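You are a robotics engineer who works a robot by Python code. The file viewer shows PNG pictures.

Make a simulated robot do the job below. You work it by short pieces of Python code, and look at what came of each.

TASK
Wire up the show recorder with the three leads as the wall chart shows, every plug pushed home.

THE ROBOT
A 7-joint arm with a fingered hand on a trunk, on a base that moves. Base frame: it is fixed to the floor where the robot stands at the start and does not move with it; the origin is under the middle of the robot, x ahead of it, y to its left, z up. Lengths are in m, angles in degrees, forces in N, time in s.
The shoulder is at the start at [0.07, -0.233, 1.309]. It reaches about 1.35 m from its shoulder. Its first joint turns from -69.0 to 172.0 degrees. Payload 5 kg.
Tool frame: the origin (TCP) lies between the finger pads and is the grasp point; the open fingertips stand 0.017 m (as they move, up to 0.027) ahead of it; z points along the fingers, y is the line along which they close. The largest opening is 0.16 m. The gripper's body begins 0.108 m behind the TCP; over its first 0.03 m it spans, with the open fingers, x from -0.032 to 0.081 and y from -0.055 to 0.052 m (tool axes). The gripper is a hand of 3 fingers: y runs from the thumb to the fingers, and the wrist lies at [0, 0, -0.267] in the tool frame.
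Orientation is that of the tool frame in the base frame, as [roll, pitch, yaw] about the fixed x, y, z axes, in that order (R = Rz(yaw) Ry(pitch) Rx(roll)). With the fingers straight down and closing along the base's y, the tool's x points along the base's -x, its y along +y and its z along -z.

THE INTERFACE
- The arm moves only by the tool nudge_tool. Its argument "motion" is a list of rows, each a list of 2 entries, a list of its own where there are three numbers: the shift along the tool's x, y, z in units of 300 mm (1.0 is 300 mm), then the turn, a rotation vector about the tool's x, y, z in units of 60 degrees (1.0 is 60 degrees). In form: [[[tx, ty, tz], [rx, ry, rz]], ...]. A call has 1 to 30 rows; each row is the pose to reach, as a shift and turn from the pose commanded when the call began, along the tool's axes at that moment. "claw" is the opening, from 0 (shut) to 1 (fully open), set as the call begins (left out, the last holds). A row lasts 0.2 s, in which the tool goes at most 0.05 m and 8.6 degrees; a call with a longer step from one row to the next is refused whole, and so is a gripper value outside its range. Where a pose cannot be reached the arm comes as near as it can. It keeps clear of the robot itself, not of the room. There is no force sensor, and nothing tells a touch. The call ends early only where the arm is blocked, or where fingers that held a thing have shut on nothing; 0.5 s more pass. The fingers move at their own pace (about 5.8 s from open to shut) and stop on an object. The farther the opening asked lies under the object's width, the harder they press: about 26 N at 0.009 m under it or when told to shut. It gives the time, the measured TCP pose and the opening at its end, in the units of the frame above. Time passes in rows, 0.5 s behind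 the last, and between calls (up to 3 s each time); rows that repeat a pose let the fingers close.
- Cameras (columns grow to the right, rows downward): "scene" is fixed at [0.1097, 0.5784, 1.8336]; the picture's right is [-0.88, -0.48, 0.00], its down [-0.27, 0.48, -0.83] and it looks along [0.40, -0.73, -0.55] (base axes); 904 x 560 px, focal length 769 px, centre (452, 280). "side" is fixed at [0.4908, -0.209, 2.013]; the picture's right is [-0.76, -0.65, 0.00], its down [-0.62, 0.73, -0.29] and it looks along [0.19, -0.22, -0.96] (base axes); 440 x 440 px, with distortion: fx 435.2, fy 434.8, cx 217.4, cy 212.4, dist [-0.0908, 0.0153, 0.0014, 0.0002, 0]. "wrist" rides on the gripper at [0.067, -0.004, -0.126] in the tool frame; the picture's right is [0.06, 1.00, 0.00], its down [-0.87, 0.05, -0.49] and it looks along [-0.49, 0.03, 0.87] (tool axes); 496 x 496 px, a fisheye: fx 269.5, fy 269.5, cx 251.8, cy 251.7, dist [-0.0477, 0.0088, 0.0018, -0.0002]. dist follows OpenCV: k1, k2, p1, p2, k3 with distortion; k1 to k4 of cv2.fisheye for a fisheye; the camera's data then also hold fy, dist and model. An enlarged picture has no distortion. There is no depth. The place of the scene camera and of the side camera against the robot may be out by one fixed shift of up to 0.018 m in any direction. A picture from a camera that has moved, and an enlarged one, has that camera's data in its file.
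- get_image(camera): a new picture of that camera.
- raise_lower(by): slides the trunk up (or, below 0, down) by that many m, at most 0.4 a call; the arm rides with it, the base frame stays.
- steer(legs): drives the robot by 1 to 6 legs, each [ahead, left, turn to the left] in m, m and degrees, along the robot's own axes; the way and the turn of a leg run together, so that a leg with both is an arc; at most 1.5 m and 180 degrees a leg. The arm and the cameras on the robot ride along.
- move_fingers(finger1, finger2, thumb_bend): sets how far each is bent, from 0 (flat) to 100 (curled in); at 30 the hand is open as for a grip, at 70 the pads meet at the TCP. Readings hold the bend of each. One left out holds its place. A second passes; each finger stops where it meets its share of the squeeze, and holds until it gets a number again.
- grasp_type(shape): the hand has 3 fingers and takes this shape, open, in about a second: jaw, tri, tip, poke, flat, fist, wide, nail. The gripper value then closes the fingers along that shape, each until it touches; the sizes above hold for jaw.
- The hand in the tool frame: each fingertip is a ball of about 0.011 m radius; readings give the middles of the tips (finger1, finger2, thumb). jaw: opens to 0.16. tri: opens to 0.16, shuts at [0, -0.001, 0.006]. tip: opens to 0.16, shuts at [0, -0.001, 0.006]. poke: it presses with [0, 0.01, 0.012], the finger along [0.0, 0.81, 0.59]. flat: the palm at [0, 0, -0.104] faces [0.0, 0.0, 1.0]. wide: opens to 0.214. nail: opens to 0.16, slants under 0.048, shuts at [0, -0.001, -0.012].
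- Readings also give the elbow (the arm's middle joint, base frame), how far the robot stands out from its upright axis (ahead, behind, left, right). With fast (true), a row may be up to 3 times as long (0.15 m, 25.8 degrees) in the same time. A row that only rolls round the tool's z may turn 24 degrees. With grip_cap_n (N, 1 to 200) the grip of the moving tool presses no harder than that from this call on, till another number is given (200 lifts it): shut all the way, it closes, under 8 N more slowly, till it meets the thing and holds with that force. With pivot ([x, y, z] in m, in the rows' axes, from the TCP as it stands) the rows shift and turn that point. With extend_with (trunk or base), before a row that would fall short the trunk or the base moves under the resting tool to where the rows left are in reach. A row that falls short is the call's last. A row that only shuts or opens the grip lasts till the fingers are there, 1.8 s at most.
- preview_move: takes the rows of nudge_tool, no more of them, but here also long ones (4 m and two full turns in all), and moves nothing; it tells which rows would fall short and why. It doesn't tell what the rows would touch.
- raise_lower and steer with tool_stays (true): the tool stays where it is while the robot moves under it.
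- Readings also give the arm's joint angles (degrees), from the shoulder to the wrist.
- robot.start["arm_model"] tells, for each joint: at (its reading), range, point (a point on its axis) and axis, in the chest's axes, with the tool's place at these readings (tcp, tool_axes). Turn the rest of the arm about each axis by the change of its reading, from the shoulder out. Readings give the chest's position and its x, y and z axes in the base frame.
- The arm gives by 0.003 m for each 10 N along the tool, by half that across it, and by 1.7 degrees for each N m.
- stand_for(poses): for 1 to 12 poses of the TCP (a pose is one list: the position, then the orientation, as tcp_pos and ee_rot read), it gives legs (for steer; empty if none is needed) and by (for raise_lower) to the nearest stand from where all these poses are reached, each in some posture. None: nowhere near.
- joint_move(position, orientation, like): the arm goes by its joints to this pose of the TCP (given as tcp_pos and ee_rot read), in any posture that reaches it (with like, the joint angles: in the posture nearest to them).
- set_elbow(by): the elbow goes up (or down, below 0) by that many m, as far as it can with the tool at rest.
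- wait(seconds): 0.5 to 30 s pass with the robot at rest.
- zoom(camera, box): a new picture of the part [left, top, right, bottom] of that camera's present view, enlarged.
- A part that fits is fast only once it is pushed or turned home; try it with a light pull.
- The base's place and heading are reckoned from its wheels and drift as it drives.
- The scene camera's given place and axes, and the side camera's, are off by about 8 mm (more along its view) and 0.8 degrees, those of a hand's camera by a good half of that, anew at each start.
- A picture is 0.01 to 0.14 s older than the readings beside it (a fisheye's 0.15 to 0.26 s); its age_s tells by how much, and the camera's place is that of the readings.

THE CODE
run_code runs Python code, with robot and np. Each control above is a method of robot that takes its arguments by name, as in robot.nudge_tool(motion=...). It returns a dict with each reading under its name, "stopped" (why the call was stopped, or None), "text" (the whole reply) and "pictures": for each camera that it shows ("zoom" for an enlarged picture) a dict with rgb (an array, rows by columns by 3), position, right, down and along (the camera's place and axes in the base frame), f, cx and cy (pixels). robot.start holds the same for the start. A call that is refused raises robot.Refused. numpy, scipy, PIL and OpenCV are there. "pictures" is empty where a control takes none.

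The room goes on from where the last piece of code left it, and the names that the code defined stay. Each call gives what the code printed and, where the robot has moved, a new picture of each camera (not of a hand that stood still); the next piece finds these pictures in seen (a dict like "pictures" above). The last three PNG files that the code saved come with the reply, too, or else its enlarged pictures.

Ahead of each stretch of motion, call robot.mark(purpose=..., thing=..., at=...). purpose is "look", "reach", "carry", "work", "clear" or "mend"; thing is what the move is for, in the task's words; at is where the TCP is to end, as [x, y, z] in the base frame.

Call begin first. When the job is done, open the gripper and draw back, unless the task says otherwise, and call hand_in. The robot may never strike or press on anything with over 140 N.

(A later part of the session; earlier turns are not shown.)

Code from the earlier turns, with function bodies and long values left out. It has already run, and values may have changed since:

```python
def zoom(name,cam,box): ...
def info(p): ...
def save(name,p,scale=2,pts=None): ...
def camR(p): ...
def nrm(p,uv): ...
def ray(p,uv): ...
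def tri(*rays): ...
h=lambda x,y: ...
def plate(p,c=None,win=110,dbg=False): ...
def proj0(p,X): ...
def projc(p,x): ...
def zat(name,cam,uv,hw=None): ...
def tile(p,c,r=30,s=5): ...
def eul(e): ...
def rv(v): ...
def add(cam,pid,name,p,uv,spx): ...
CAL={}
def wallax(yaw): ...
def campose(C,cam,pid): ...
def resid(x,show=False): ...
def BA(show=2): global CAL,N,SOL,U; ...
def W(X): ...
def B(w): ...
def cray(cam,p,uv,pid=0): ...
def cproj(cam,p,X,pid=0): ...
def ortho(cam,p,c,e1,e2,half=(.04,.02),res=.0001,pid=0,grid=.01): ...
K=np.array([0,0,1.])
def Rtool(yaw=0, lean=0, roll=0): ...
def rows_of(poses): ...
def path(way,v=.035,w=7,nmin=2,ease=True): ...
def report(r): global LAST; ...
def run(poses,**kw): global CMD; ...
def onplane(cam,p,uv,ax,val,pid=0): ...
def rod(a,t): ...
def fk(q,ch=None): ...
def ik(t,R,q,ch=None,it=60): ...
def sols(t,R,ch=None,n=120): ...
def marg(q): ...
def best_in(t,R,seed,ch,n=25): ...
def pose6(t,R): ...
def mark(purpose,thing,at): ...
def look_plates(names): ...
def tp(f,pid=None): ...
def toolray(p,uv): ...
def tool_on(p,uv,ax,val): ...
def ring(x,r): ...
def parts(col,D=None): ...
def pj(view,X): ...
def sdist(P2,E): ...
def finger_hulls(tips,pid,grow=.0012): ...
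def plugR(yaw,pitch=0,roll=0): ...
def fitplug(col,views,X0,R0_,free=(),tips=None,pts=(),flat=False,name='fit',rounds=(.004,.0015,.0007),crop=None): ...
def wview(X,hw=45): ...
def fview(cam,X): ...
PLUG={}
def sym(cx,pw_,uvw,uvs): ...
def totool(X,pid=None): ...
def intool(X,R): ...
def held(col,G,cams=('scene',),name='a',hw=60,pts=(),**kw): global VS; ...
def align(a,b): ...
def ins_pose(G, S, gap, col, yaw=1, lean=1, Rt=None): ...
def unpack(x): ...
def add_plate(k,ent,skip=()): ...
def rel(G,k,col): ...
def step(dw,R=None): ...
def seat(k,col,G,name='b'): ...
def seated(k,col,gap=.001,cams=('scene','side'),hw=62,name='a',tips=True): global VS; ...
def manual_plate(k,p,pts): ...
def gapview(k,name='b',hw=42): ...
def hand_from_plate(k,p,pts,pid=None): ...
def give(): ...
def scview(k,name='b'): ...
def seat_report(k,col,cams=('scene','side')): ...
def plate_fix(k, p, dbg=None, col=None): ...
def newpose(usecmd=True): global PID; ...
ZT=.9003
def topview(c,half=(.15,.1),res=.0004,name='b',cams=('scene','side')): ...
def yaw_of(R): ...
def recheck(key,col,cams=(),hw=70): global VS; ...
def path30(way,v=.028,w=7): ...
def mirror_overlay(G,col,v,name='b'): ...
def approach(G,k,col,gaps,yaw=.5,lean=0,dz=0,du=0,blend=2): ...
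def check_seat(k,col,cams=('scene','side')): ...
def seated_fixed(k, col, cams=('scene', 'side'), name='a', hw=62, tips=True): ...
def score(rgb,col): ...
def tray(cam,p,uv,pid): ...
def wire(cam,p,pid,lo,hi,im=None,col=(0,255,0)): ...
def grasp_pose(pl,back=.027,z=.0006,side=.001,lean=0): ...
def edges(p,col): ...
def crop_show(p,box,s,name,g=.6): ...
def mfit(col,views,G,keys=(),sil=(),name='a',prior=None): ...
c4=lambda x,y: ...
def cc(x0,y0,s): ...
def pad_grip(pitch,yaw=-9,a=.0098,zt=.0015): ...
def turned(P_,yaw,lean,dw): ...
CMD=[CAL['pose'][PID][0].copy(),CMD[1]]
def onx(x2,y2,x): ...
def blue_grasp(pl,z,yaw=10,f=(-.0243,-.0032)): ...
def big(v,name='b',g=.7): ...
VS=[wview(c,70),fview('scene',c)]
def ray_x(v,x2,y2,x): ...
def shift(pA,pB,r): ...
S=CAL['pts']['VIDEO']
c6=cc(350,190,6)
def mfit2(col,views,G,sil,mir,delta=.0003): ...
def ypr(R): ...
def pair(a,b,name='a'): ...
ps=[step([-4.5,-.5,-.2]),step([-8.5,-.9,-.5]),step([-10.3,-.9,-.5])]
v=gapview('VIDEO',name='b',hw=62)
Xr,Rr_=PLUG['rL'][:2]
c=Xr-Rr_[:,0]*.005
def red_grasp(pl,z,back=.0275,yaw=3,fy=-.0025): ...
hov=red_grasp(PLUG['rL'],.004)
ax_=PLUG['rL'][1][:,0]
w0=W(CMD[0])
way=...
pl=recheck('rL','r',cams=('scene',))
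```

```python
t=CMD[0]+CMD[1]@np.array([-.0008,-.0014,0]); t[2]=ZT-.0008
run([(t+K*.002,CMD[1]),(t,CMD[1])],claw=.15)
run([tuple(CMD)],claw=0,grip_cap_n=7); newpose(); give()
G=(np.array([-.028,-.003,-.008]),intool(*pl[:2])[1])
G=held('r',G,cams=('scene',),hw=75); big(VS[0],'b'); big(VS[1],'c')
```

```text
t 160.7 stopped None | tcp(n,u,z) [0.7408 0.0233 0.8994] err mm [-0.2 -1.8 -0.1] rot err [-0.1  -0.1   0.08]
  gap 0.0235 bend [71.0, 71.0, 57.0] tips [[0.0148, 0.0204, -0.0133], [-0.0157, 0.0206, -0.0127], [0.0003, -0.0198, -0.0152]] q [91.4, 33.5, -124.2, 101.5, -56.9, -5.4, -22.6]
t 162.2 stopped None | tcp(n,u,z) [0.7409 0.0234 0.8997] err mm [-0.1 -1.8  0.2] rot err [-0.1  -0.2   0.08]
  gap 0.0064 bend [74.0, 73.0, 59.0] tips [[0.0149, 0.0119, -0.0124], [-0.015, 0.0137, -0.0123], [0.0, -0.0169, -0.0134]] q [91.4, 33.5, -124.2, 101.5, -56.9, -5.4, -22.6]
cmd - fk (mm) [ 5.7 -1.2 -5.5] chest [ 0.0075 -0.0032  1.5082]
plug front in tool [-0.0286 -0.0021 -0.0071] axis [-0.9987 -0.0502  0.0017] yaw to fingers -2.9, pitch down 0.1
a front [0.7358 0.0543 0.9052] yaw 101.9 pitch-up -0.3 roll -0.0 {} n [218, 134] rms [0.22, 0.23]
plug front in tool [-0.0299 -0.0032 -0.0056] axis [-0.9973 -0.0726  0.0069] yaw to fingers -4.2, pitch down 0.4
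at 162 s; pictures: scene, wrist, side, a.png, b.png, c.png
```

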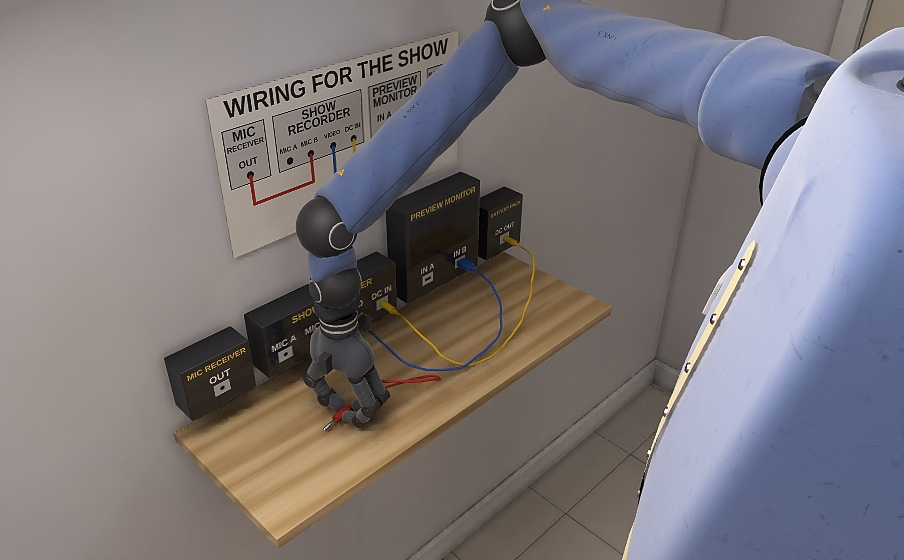

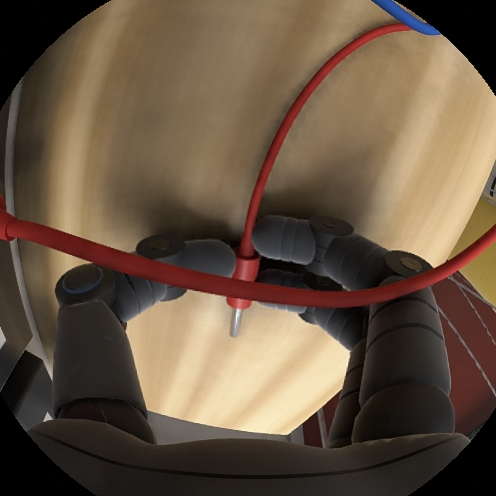

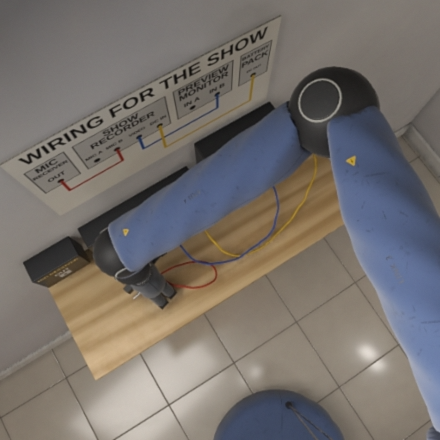

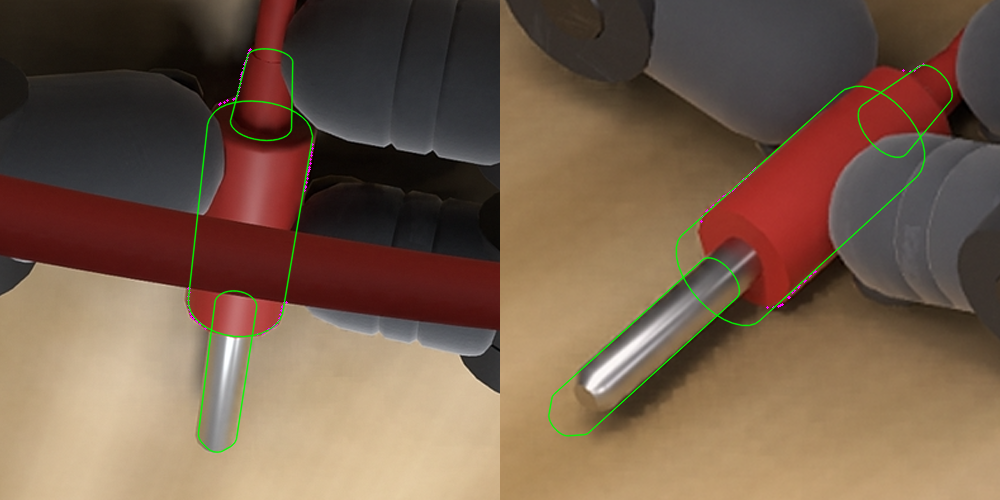

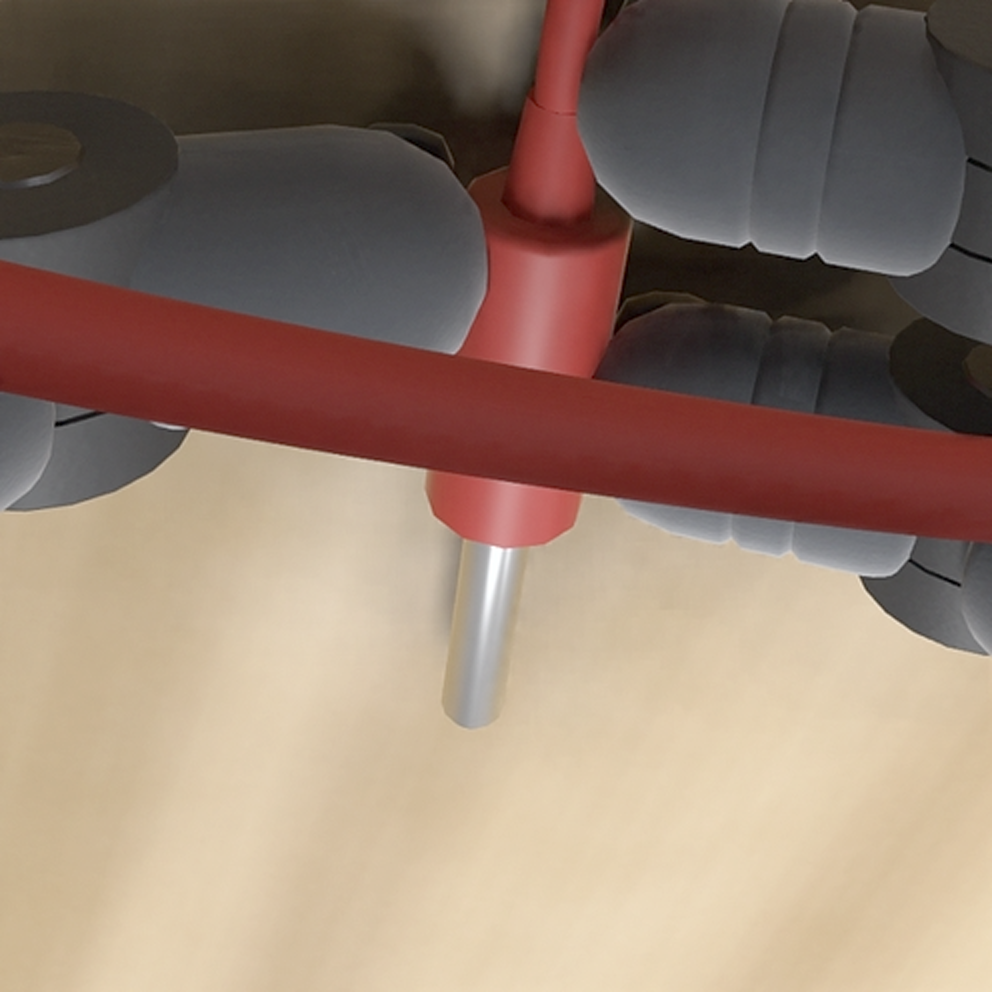

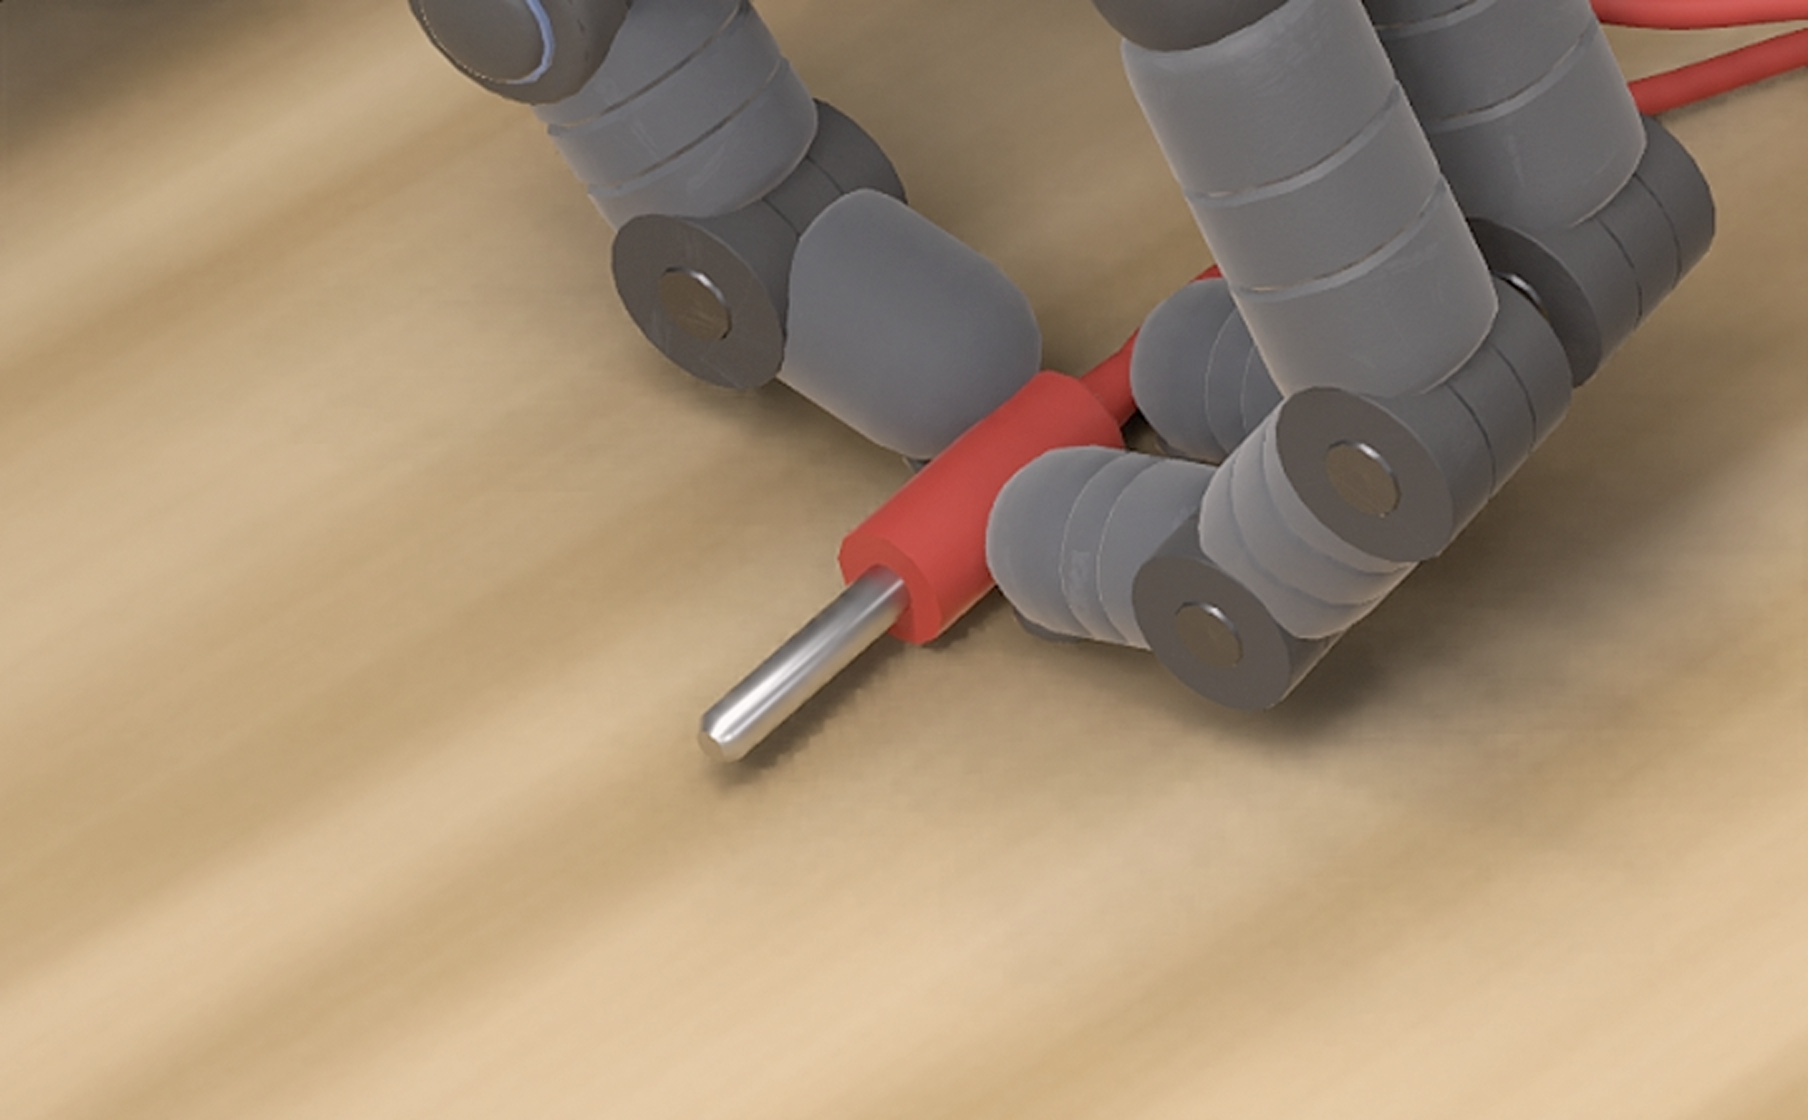

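```python
S=CAL['pts']['OUT']; G=(np.array([-.0285,-.0032,-.0077]),G[1])
pre=ins_pose(G,S,.041,'r',Rt=Rtool(5,0)); print(W(pre[0]))
ax_=-CMD[1][:,0]
way=[(CMD[0]+K*.008+ax_*.003,CMD[1]),(CMD[0]+K*.02+ax_*.045,CMD[1]),(B(np.array([.712,.135,.955])),Rtool(65)),(B(np.array([.745,.178,.977])),Rtool(14)),pre]
ps=path30(way,v=.024); print(len(ps))
pv=robot.preview_move(motion=rows_of(ps))['text']; print(pv)
assert 'every row is in reach' in pv
mark('carry','red lead plug to MIC RECEIVER OUT',pre[0]+N*.041)
run([tuple(CMD)]+ps if len(ps)<30 else ps,grip_cap_n=25); newpose(); give()
v=gapview('OUT',name='b',hw=80); VP=v
G=held('r',G,cams=('scene','side'),hw=75); big(VS[1],'c')
```

```text
[0.7824 0.1814 0.9773]
24
every row is in reach
fingertips at the last pose, as now bent (base frame): [[0.789, -0.047, 0.988], [0.818, -0.051, 0.988], [0.797, -0.078, 0.989]]
t 167.7 stopped None | tcp(n,u,z) [0.7805 0.1814 0.9766] err mm [-1.9  0.  -0.7] rot err [ 0.2  -0.   -0.16]
  gap 0.0052 bend [74.0, 73.0, 59.0] tips [[0.0143, 0.0111, -0.0127], [-0.0154, 0.013, -0.0117], [-0.0001, -0.0152, -0.0139]] q [87.2, 22.5, -106.5, 88.4, -72.5, -2.5, 78.2]
cmd - fk (mm) [ 6.  -1.3 -4.2] chest [ 0.009  -0.0006  1.5086]
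a front [0.8107 0.1807 0.9851] yaw -0.5 pitch-up 2.3 roll -0.1 {} n [222, 108, 48] rms [0.38, 0.26, 0.35]
plug front in tool [-0.0286 -0.0033 -0.008 ] axis [-0.9945 -0.0971 -0.0398] yaw to fingers -5.6, pitch down -2.3
at 168 s; pictures: scene, wrist, side, b.png, a.png, c.png
```

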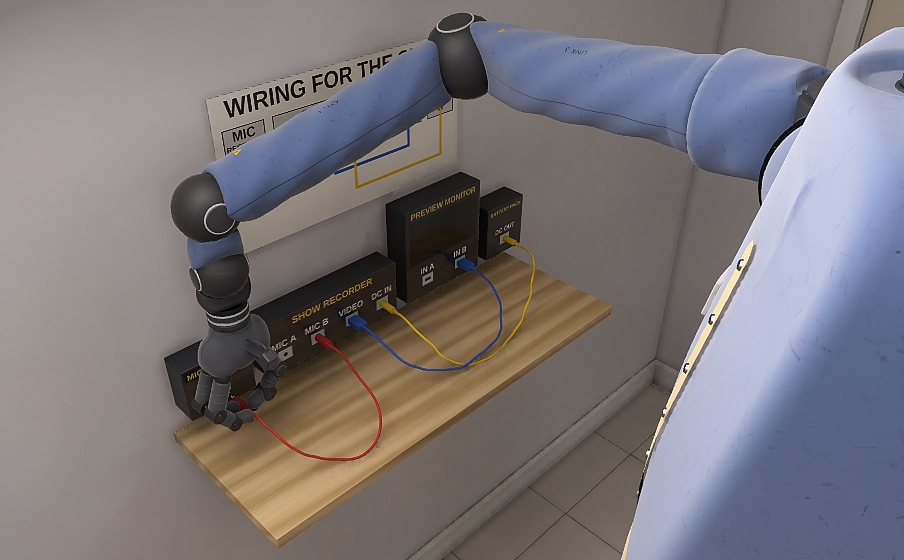

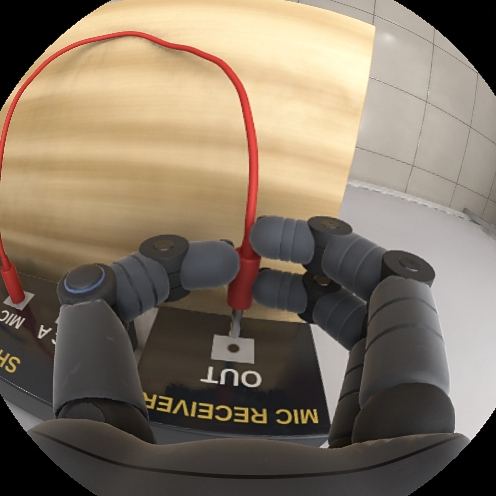

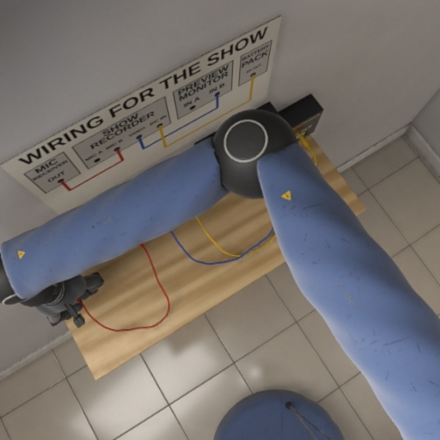

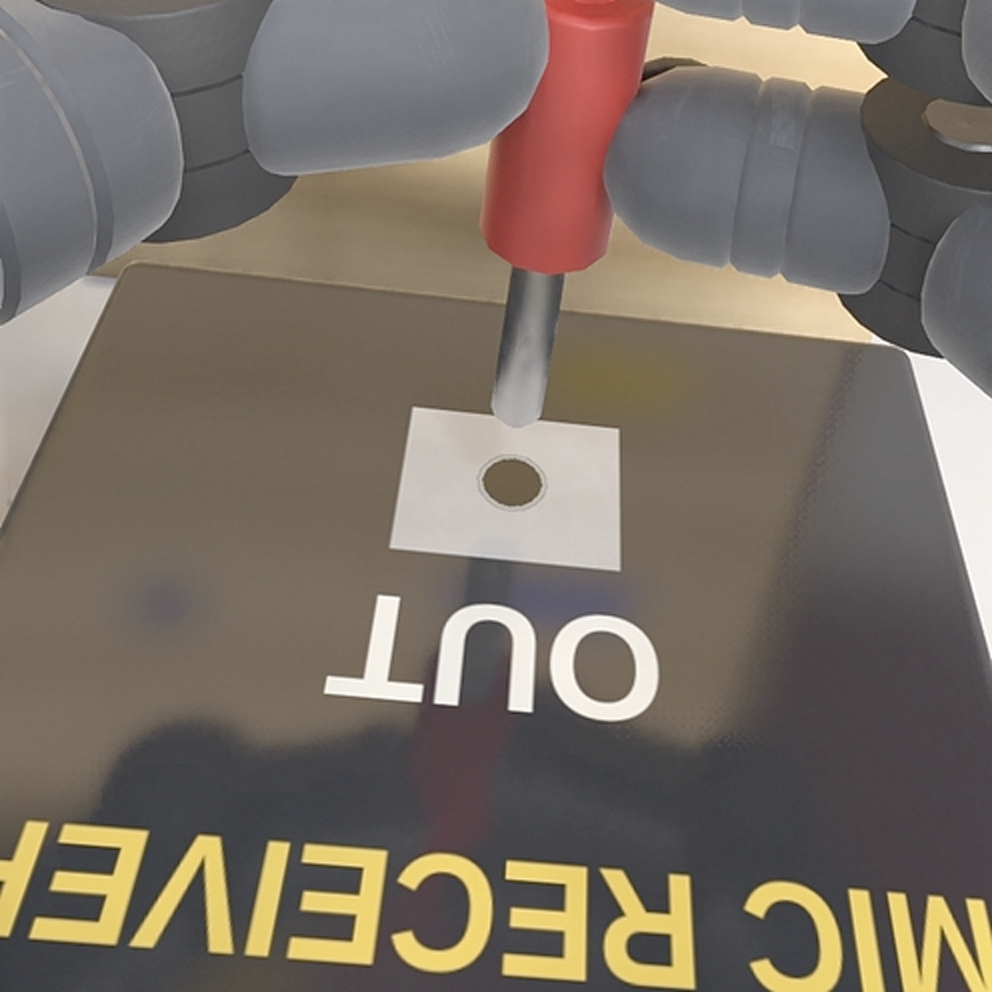

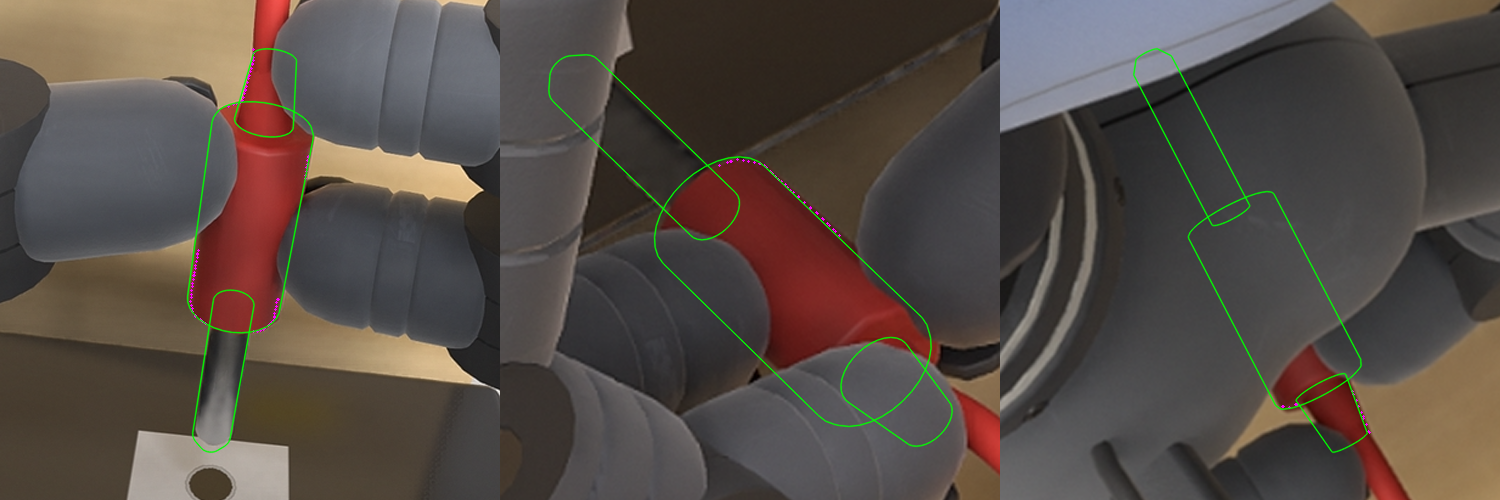

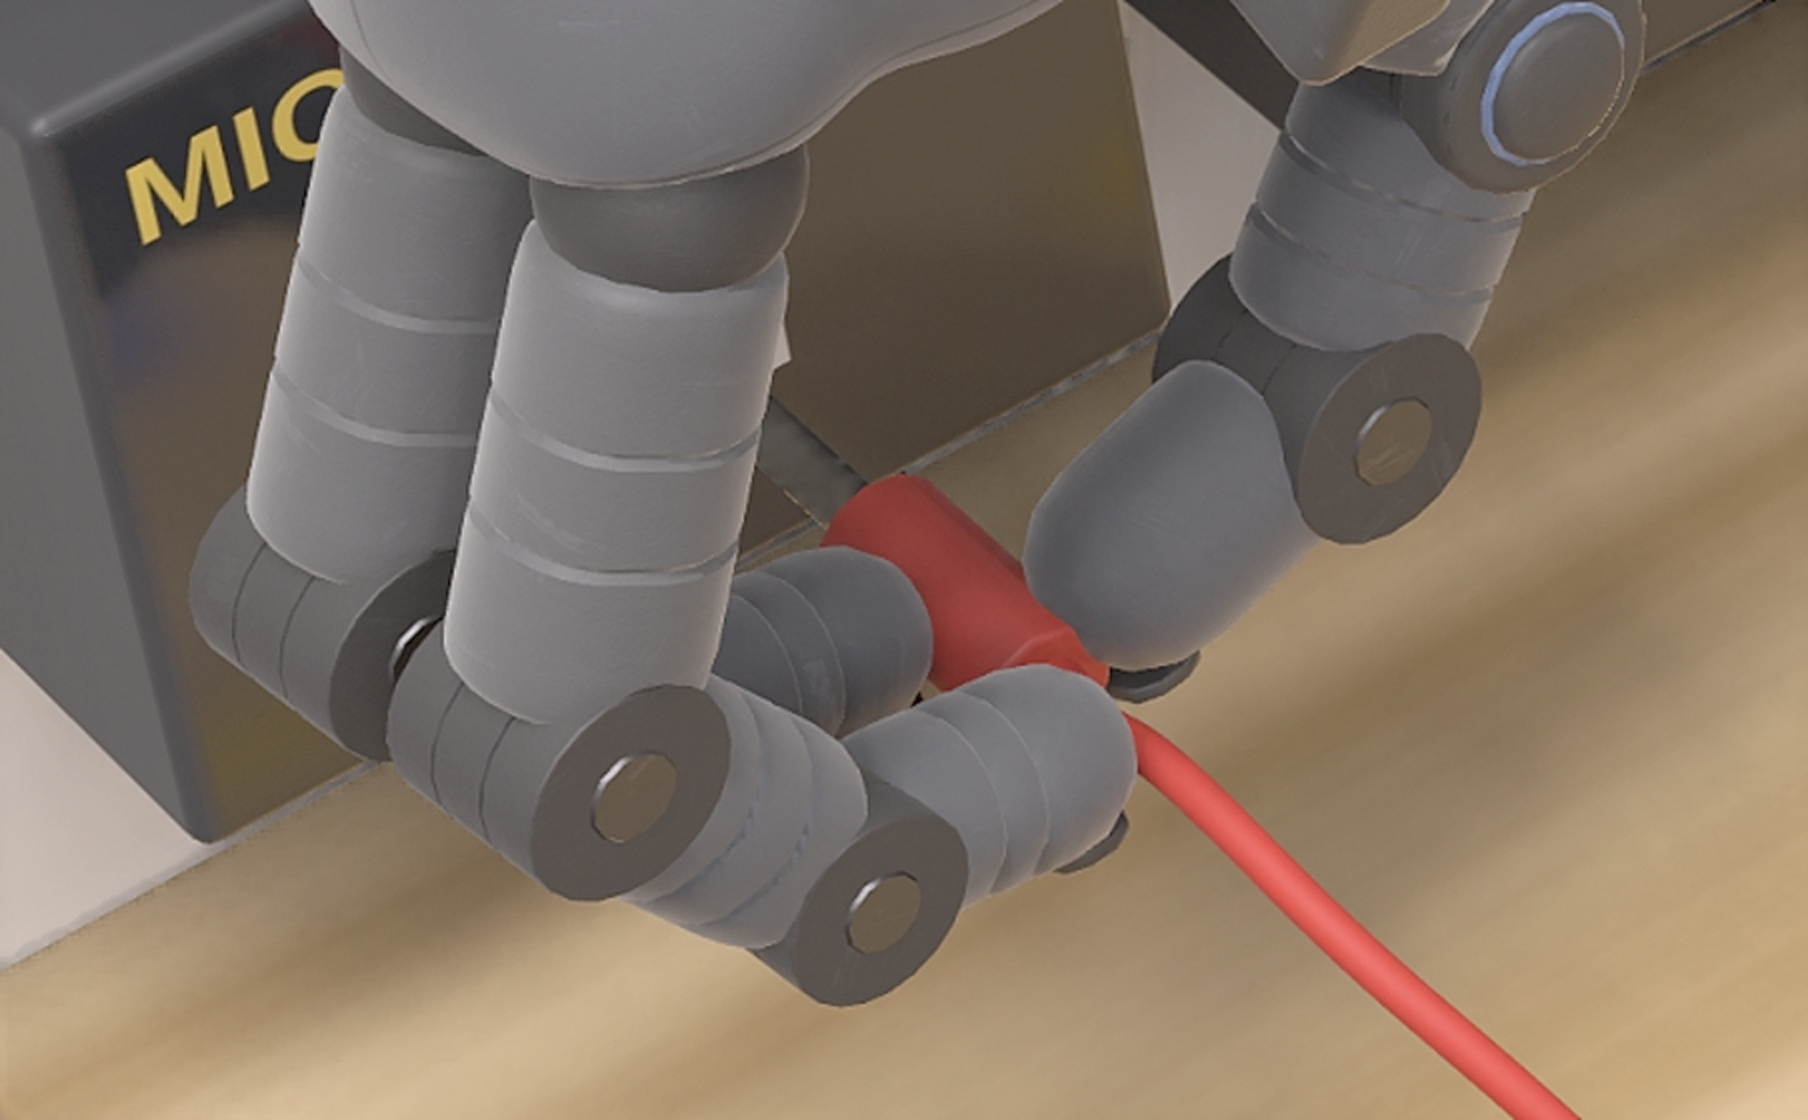

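```python
v=gapview('OUT',name='b',hw=70); plate_fix('OUT',v[1])
VW=wview(tp([-.026,-.003,-.008]),62); big(VW,'a',.6)
VM=wview(S+N*.006,50); a=VM[1]['rgb'].astype(float); big(VM,'b',.5)
VSc=fview('scene',tp([-.024,-.003,-.008])); crop_show(VSc[1],(350,190,560,370),6,'c',.5)
```

```text
plate fix mm [ 0.2 -0.5 -1.1] edges [40 36 40 40] med res px 0.05 | hand - cmd [-0.2 -0.5 -1.3]
at 168 s; pictures: a.png, b.png, c.png
```

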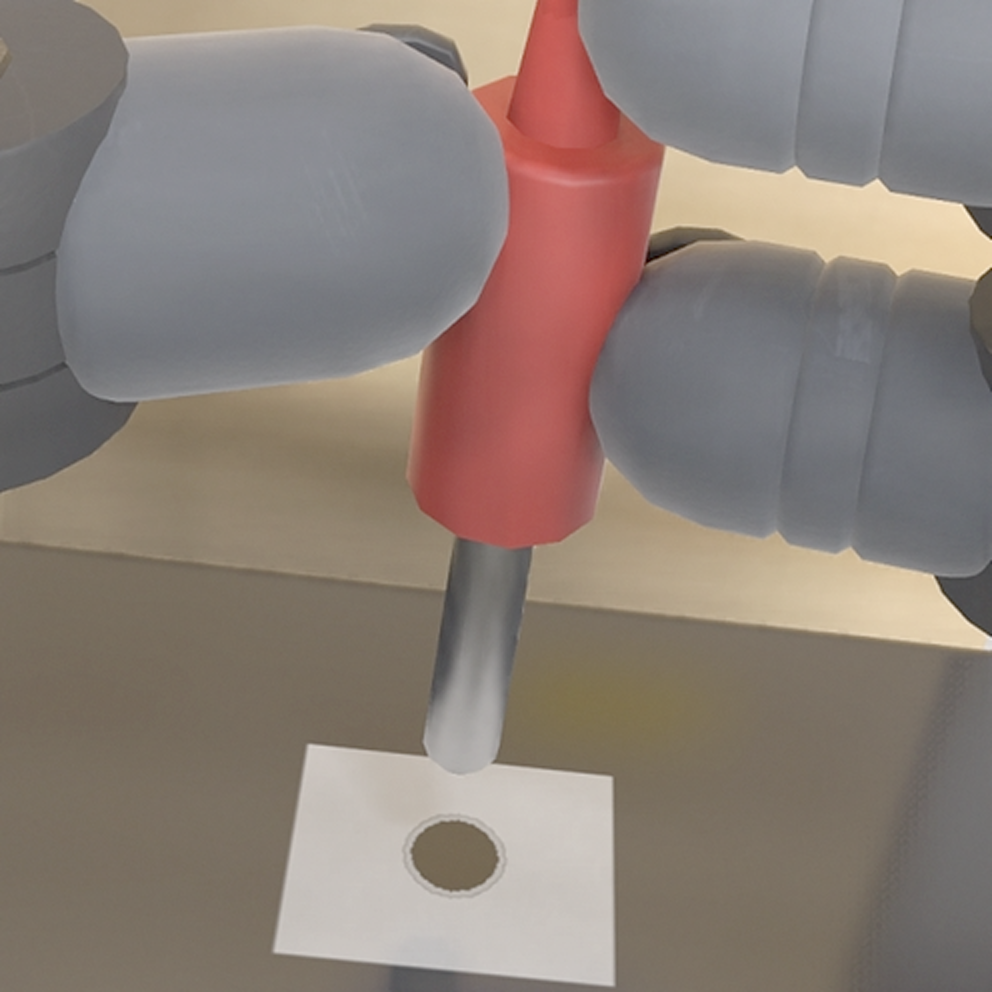

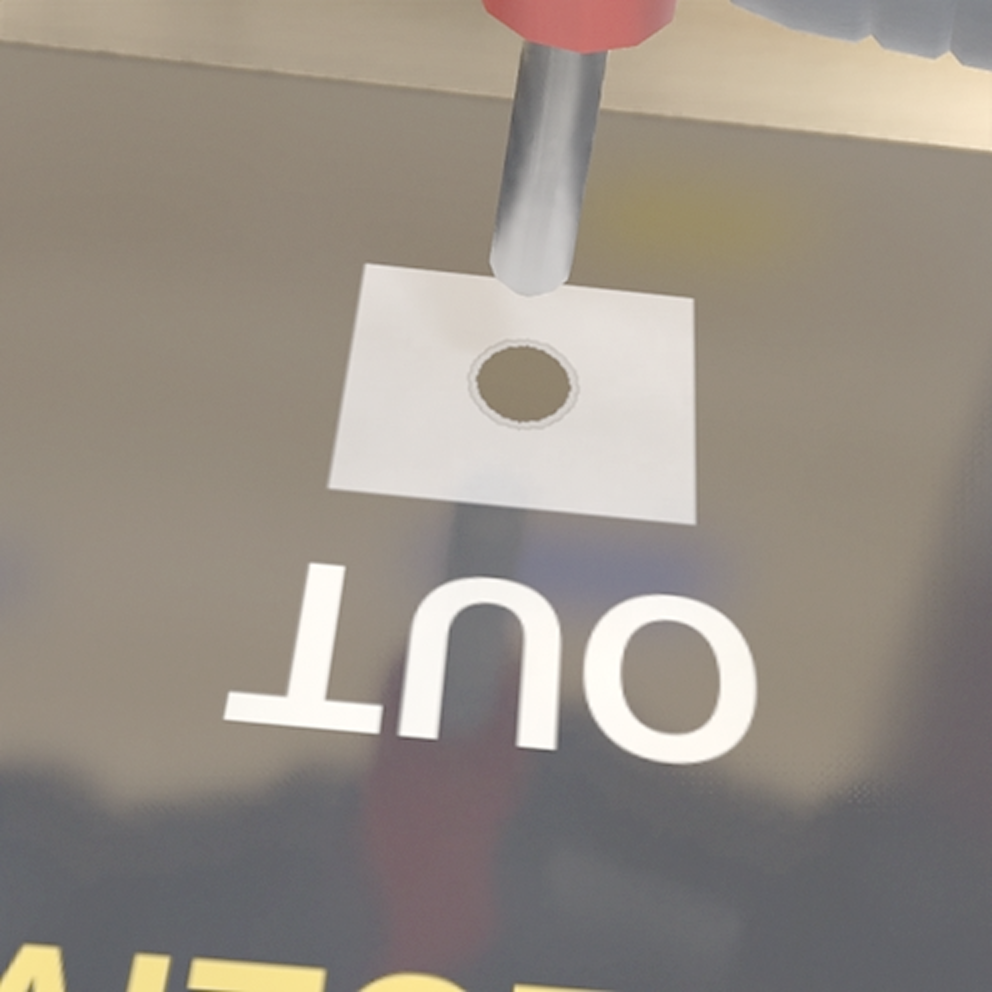

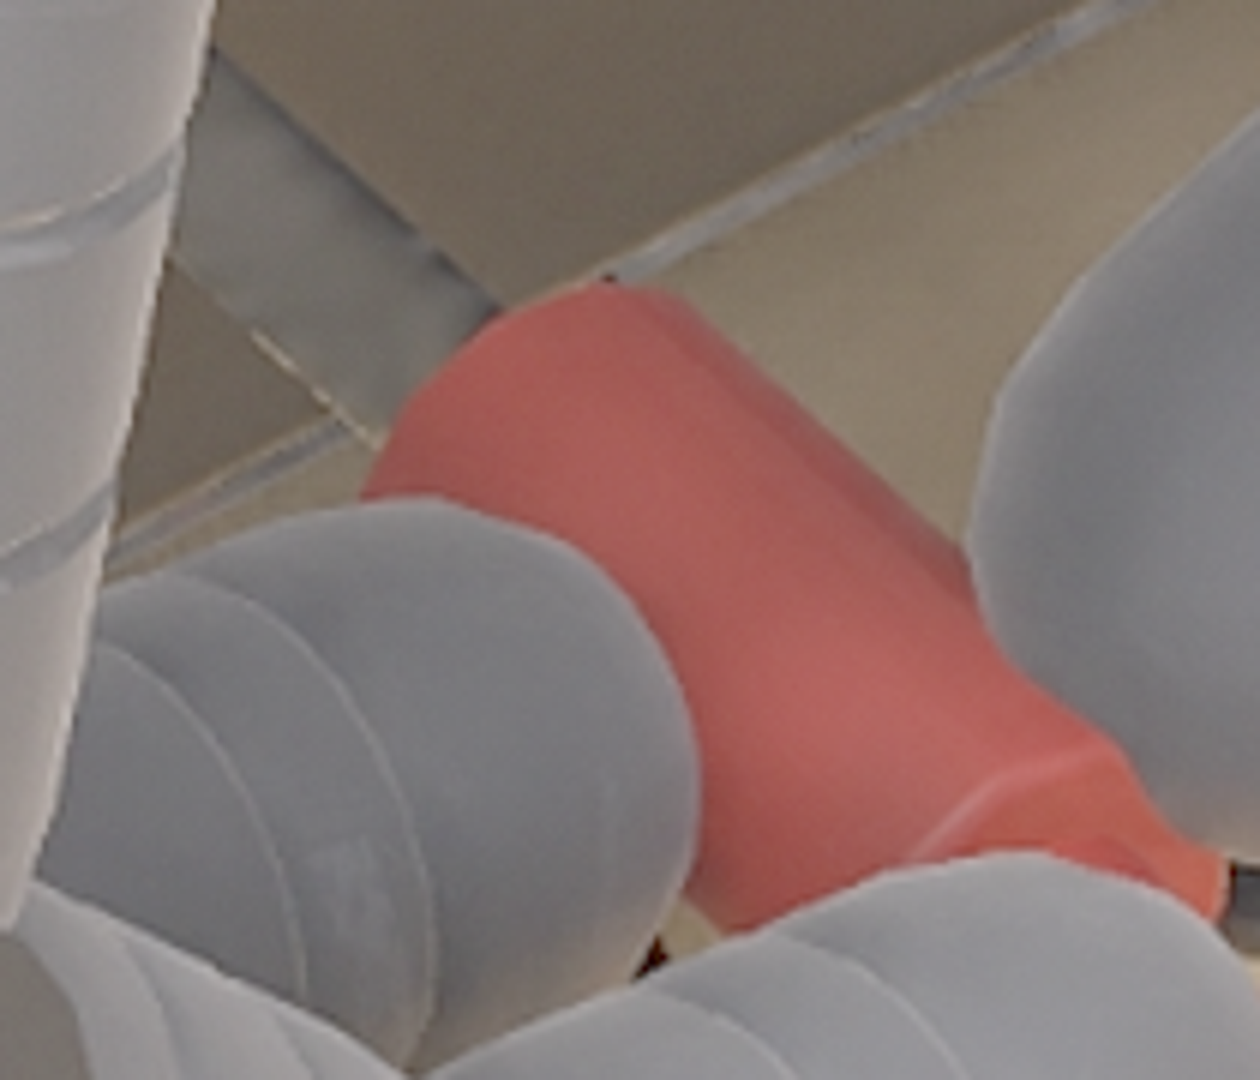

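```python
sil=[(0,0,h(*a)) for a in [(490,84),(421,360),(408,465),(420,512),(462,539),(512,549),(560,542),(593,517),(602,475),(648,240),(661,165)]]
sil+=[(0,1,h(*a)) for a in [(531,20),(515,80)]]
sil+=[(0,2,h(*a)) for a in [(450,560),(427,715),(530,565),(503,725),(436,763),(462,774),(490,764)]]
sil+=[(1,0,c6(*a)) for a in [(368,482),(415,395),(520,305),(600,282),(675,295),(760,370),(940,532),(1228,880),(705,915)]]
sil+=[(1,2,c6(*a)) for a in [(230,58),(470,280),(190,272),(360,430)]]
mir=[(2,2,h(495,474)),(2,2,h(451,530)),(2,2,h(522,535))]
for mm in ([],mir):
    Gm=mfit2('r',[VW,VSc,VM],G,sil,mm); rel(Gm,'OUT','r')
mirror_overlay(Gm,'r',VM,name='b')
_=mfit('r',[VW,VSc],Gm,sil=sil)
print('hole px',(pj(VM,S[None])[0]+.5)*2-.5)
```

```text
front [-0.0287 -0.0031 -0.0078] roll,pitch-down,yaw [ 0.3  0.9 -5.2] cost 17.7 hand off [-0.2 -0.4  0. ] scale 1.0107
tip - socket (n,u,z) mm [-11.   -0.9  -1.4] front [-41.   -0.8  -1. ]
front [-0.0276 -0.0031 -0.0091] roll,pitch-down,yaw [ 0.2  0.9 -5.2] cost 21.8 hand off [-0.2  0.2 -0.2] scale 1.001
tip - socket (n,u,z) mm [-12.1  -1.   -0.1] front [-42.1  -0.9   0.3]
front [-0.0279 -0.0031 -0.0088] roll,pitch-down,yaw [-0.7  0.8 -5.2] +- [0.3 0.  0.3] [4.5 0.2 0.1] cost 20.6 hand off [-0.2  0.1 -0.1]
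hole px [521.426  387.1402]
at 168 s; pictures: b.png, a.png
```

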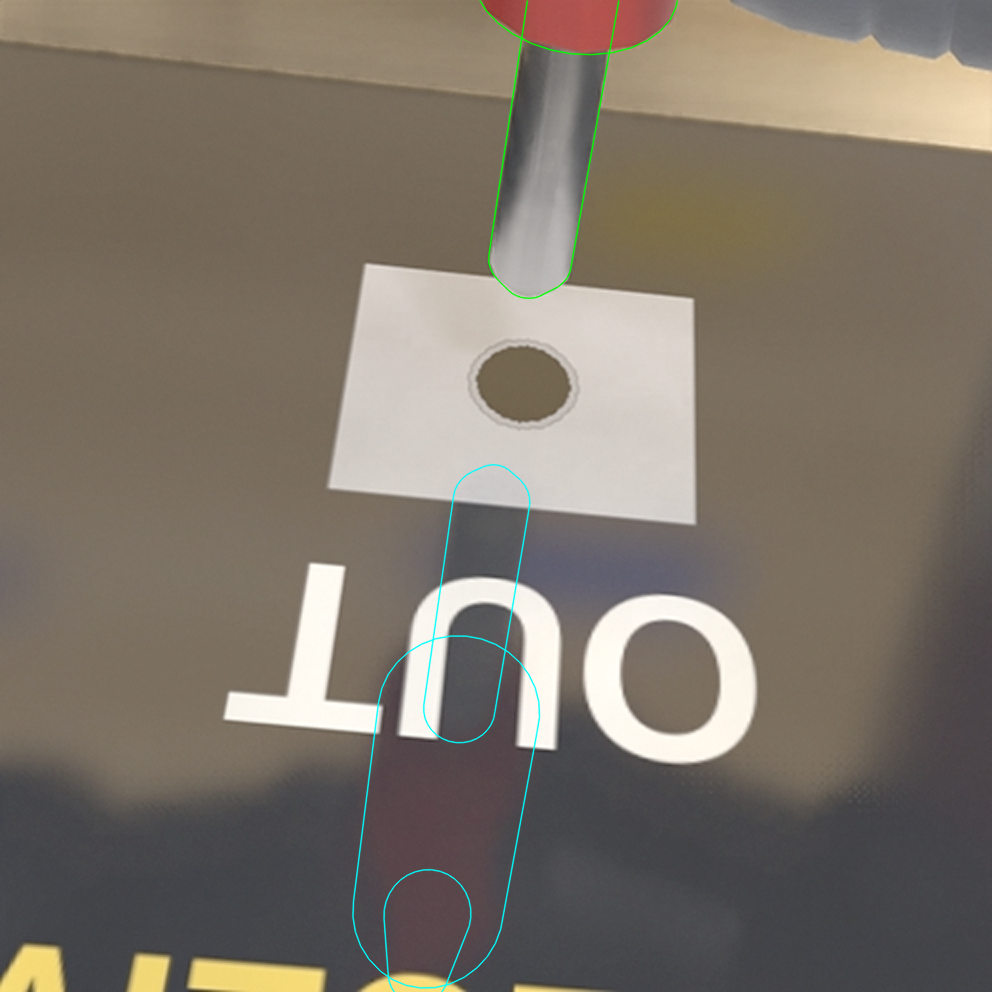

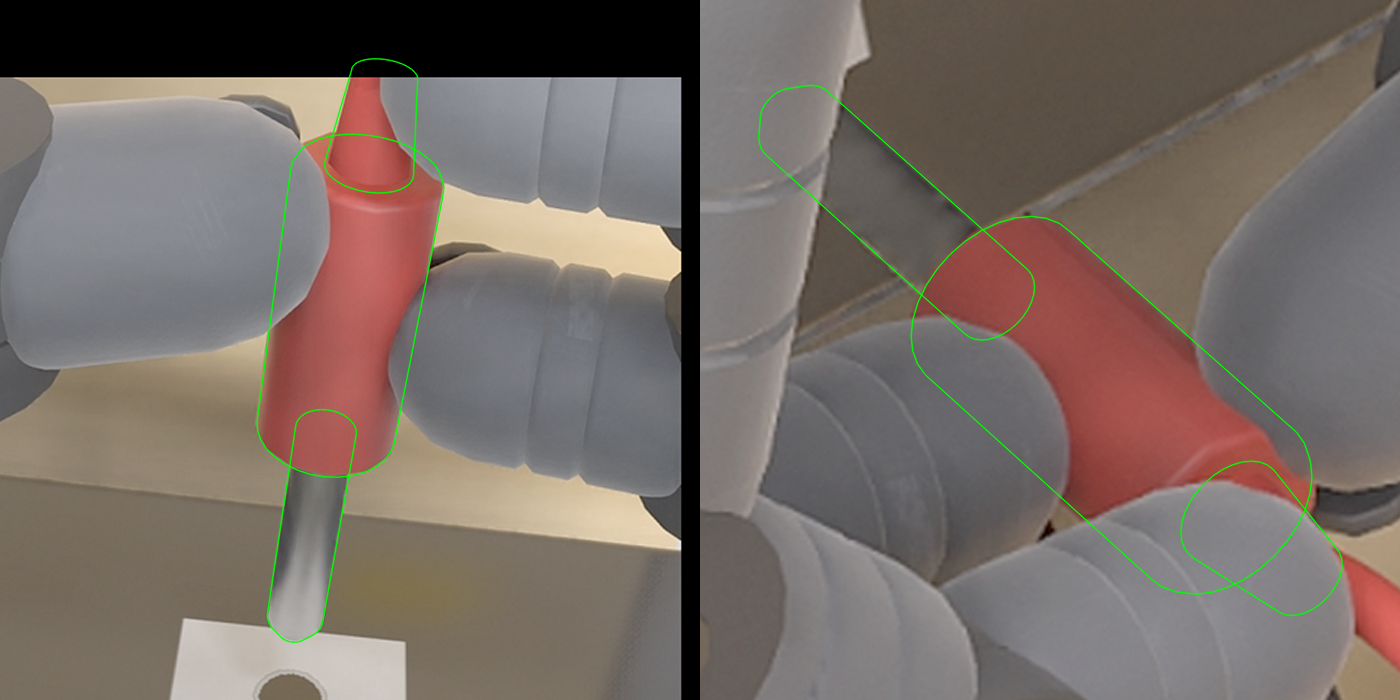

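```python
ps=approach(Gm,'OUT','r',[38,34,31,28,24,20],yaw=0,lean=-.3,dz=-.1,du=.25,blend=2); print(ypr(ps[-1][1]))
mark('work','red lead plug into MIC RECEIVER OUT',ps[-1][0]+N*.020)
run(ps); newpose(); give()
v=gapview('OUT',name='b',hw=62); plate_fix('OUT',v[1]); rel(Gm,'OUT','r')
VW2=wview(tp([-.026,-.003,-.008]),62); pair(VW,VW2)
```

```text
shift mm [22.3  1.1 -1.6] turn [-0.  -1.2 -0.1]
yaw 5.1 lean 1.2 roll 0.0
t 169.8 stopped None | tcp(n,u,z) [0.8032 0.1827 0.9759] err mm [-1.6  0.2  0.1] rot err [ 0.12 -0.   -0.02]
  gap 0.0051 bend [74.0, 73.0, 59.0] tips [[0.0143, 0.0111, -0.0127], [-0.0154, 0.013, -0.0117], [-0.0001, -0.0152, -0.0139]] q [87.2, 21.9, -106.7, 85.6, -72.0, -2.7, 76.1]
cmd - fk (mm) [ 5.8 -2.7 -4.3] chest [ 0.0086 -0.001   1.5087]
plate fix mm [-0.3 -0.4 -1. ] edges [40 39 40 40] med res px 0.08 | hand - cmd [-0.7 -0.3 -1. ]
tip - socket (n,u,z) mm [ 9.5  0.3 -0.1] front [-20.5   0.4  -0.3]
at 170 s; pictures: scene, wrist, side, b.png, a.png
```

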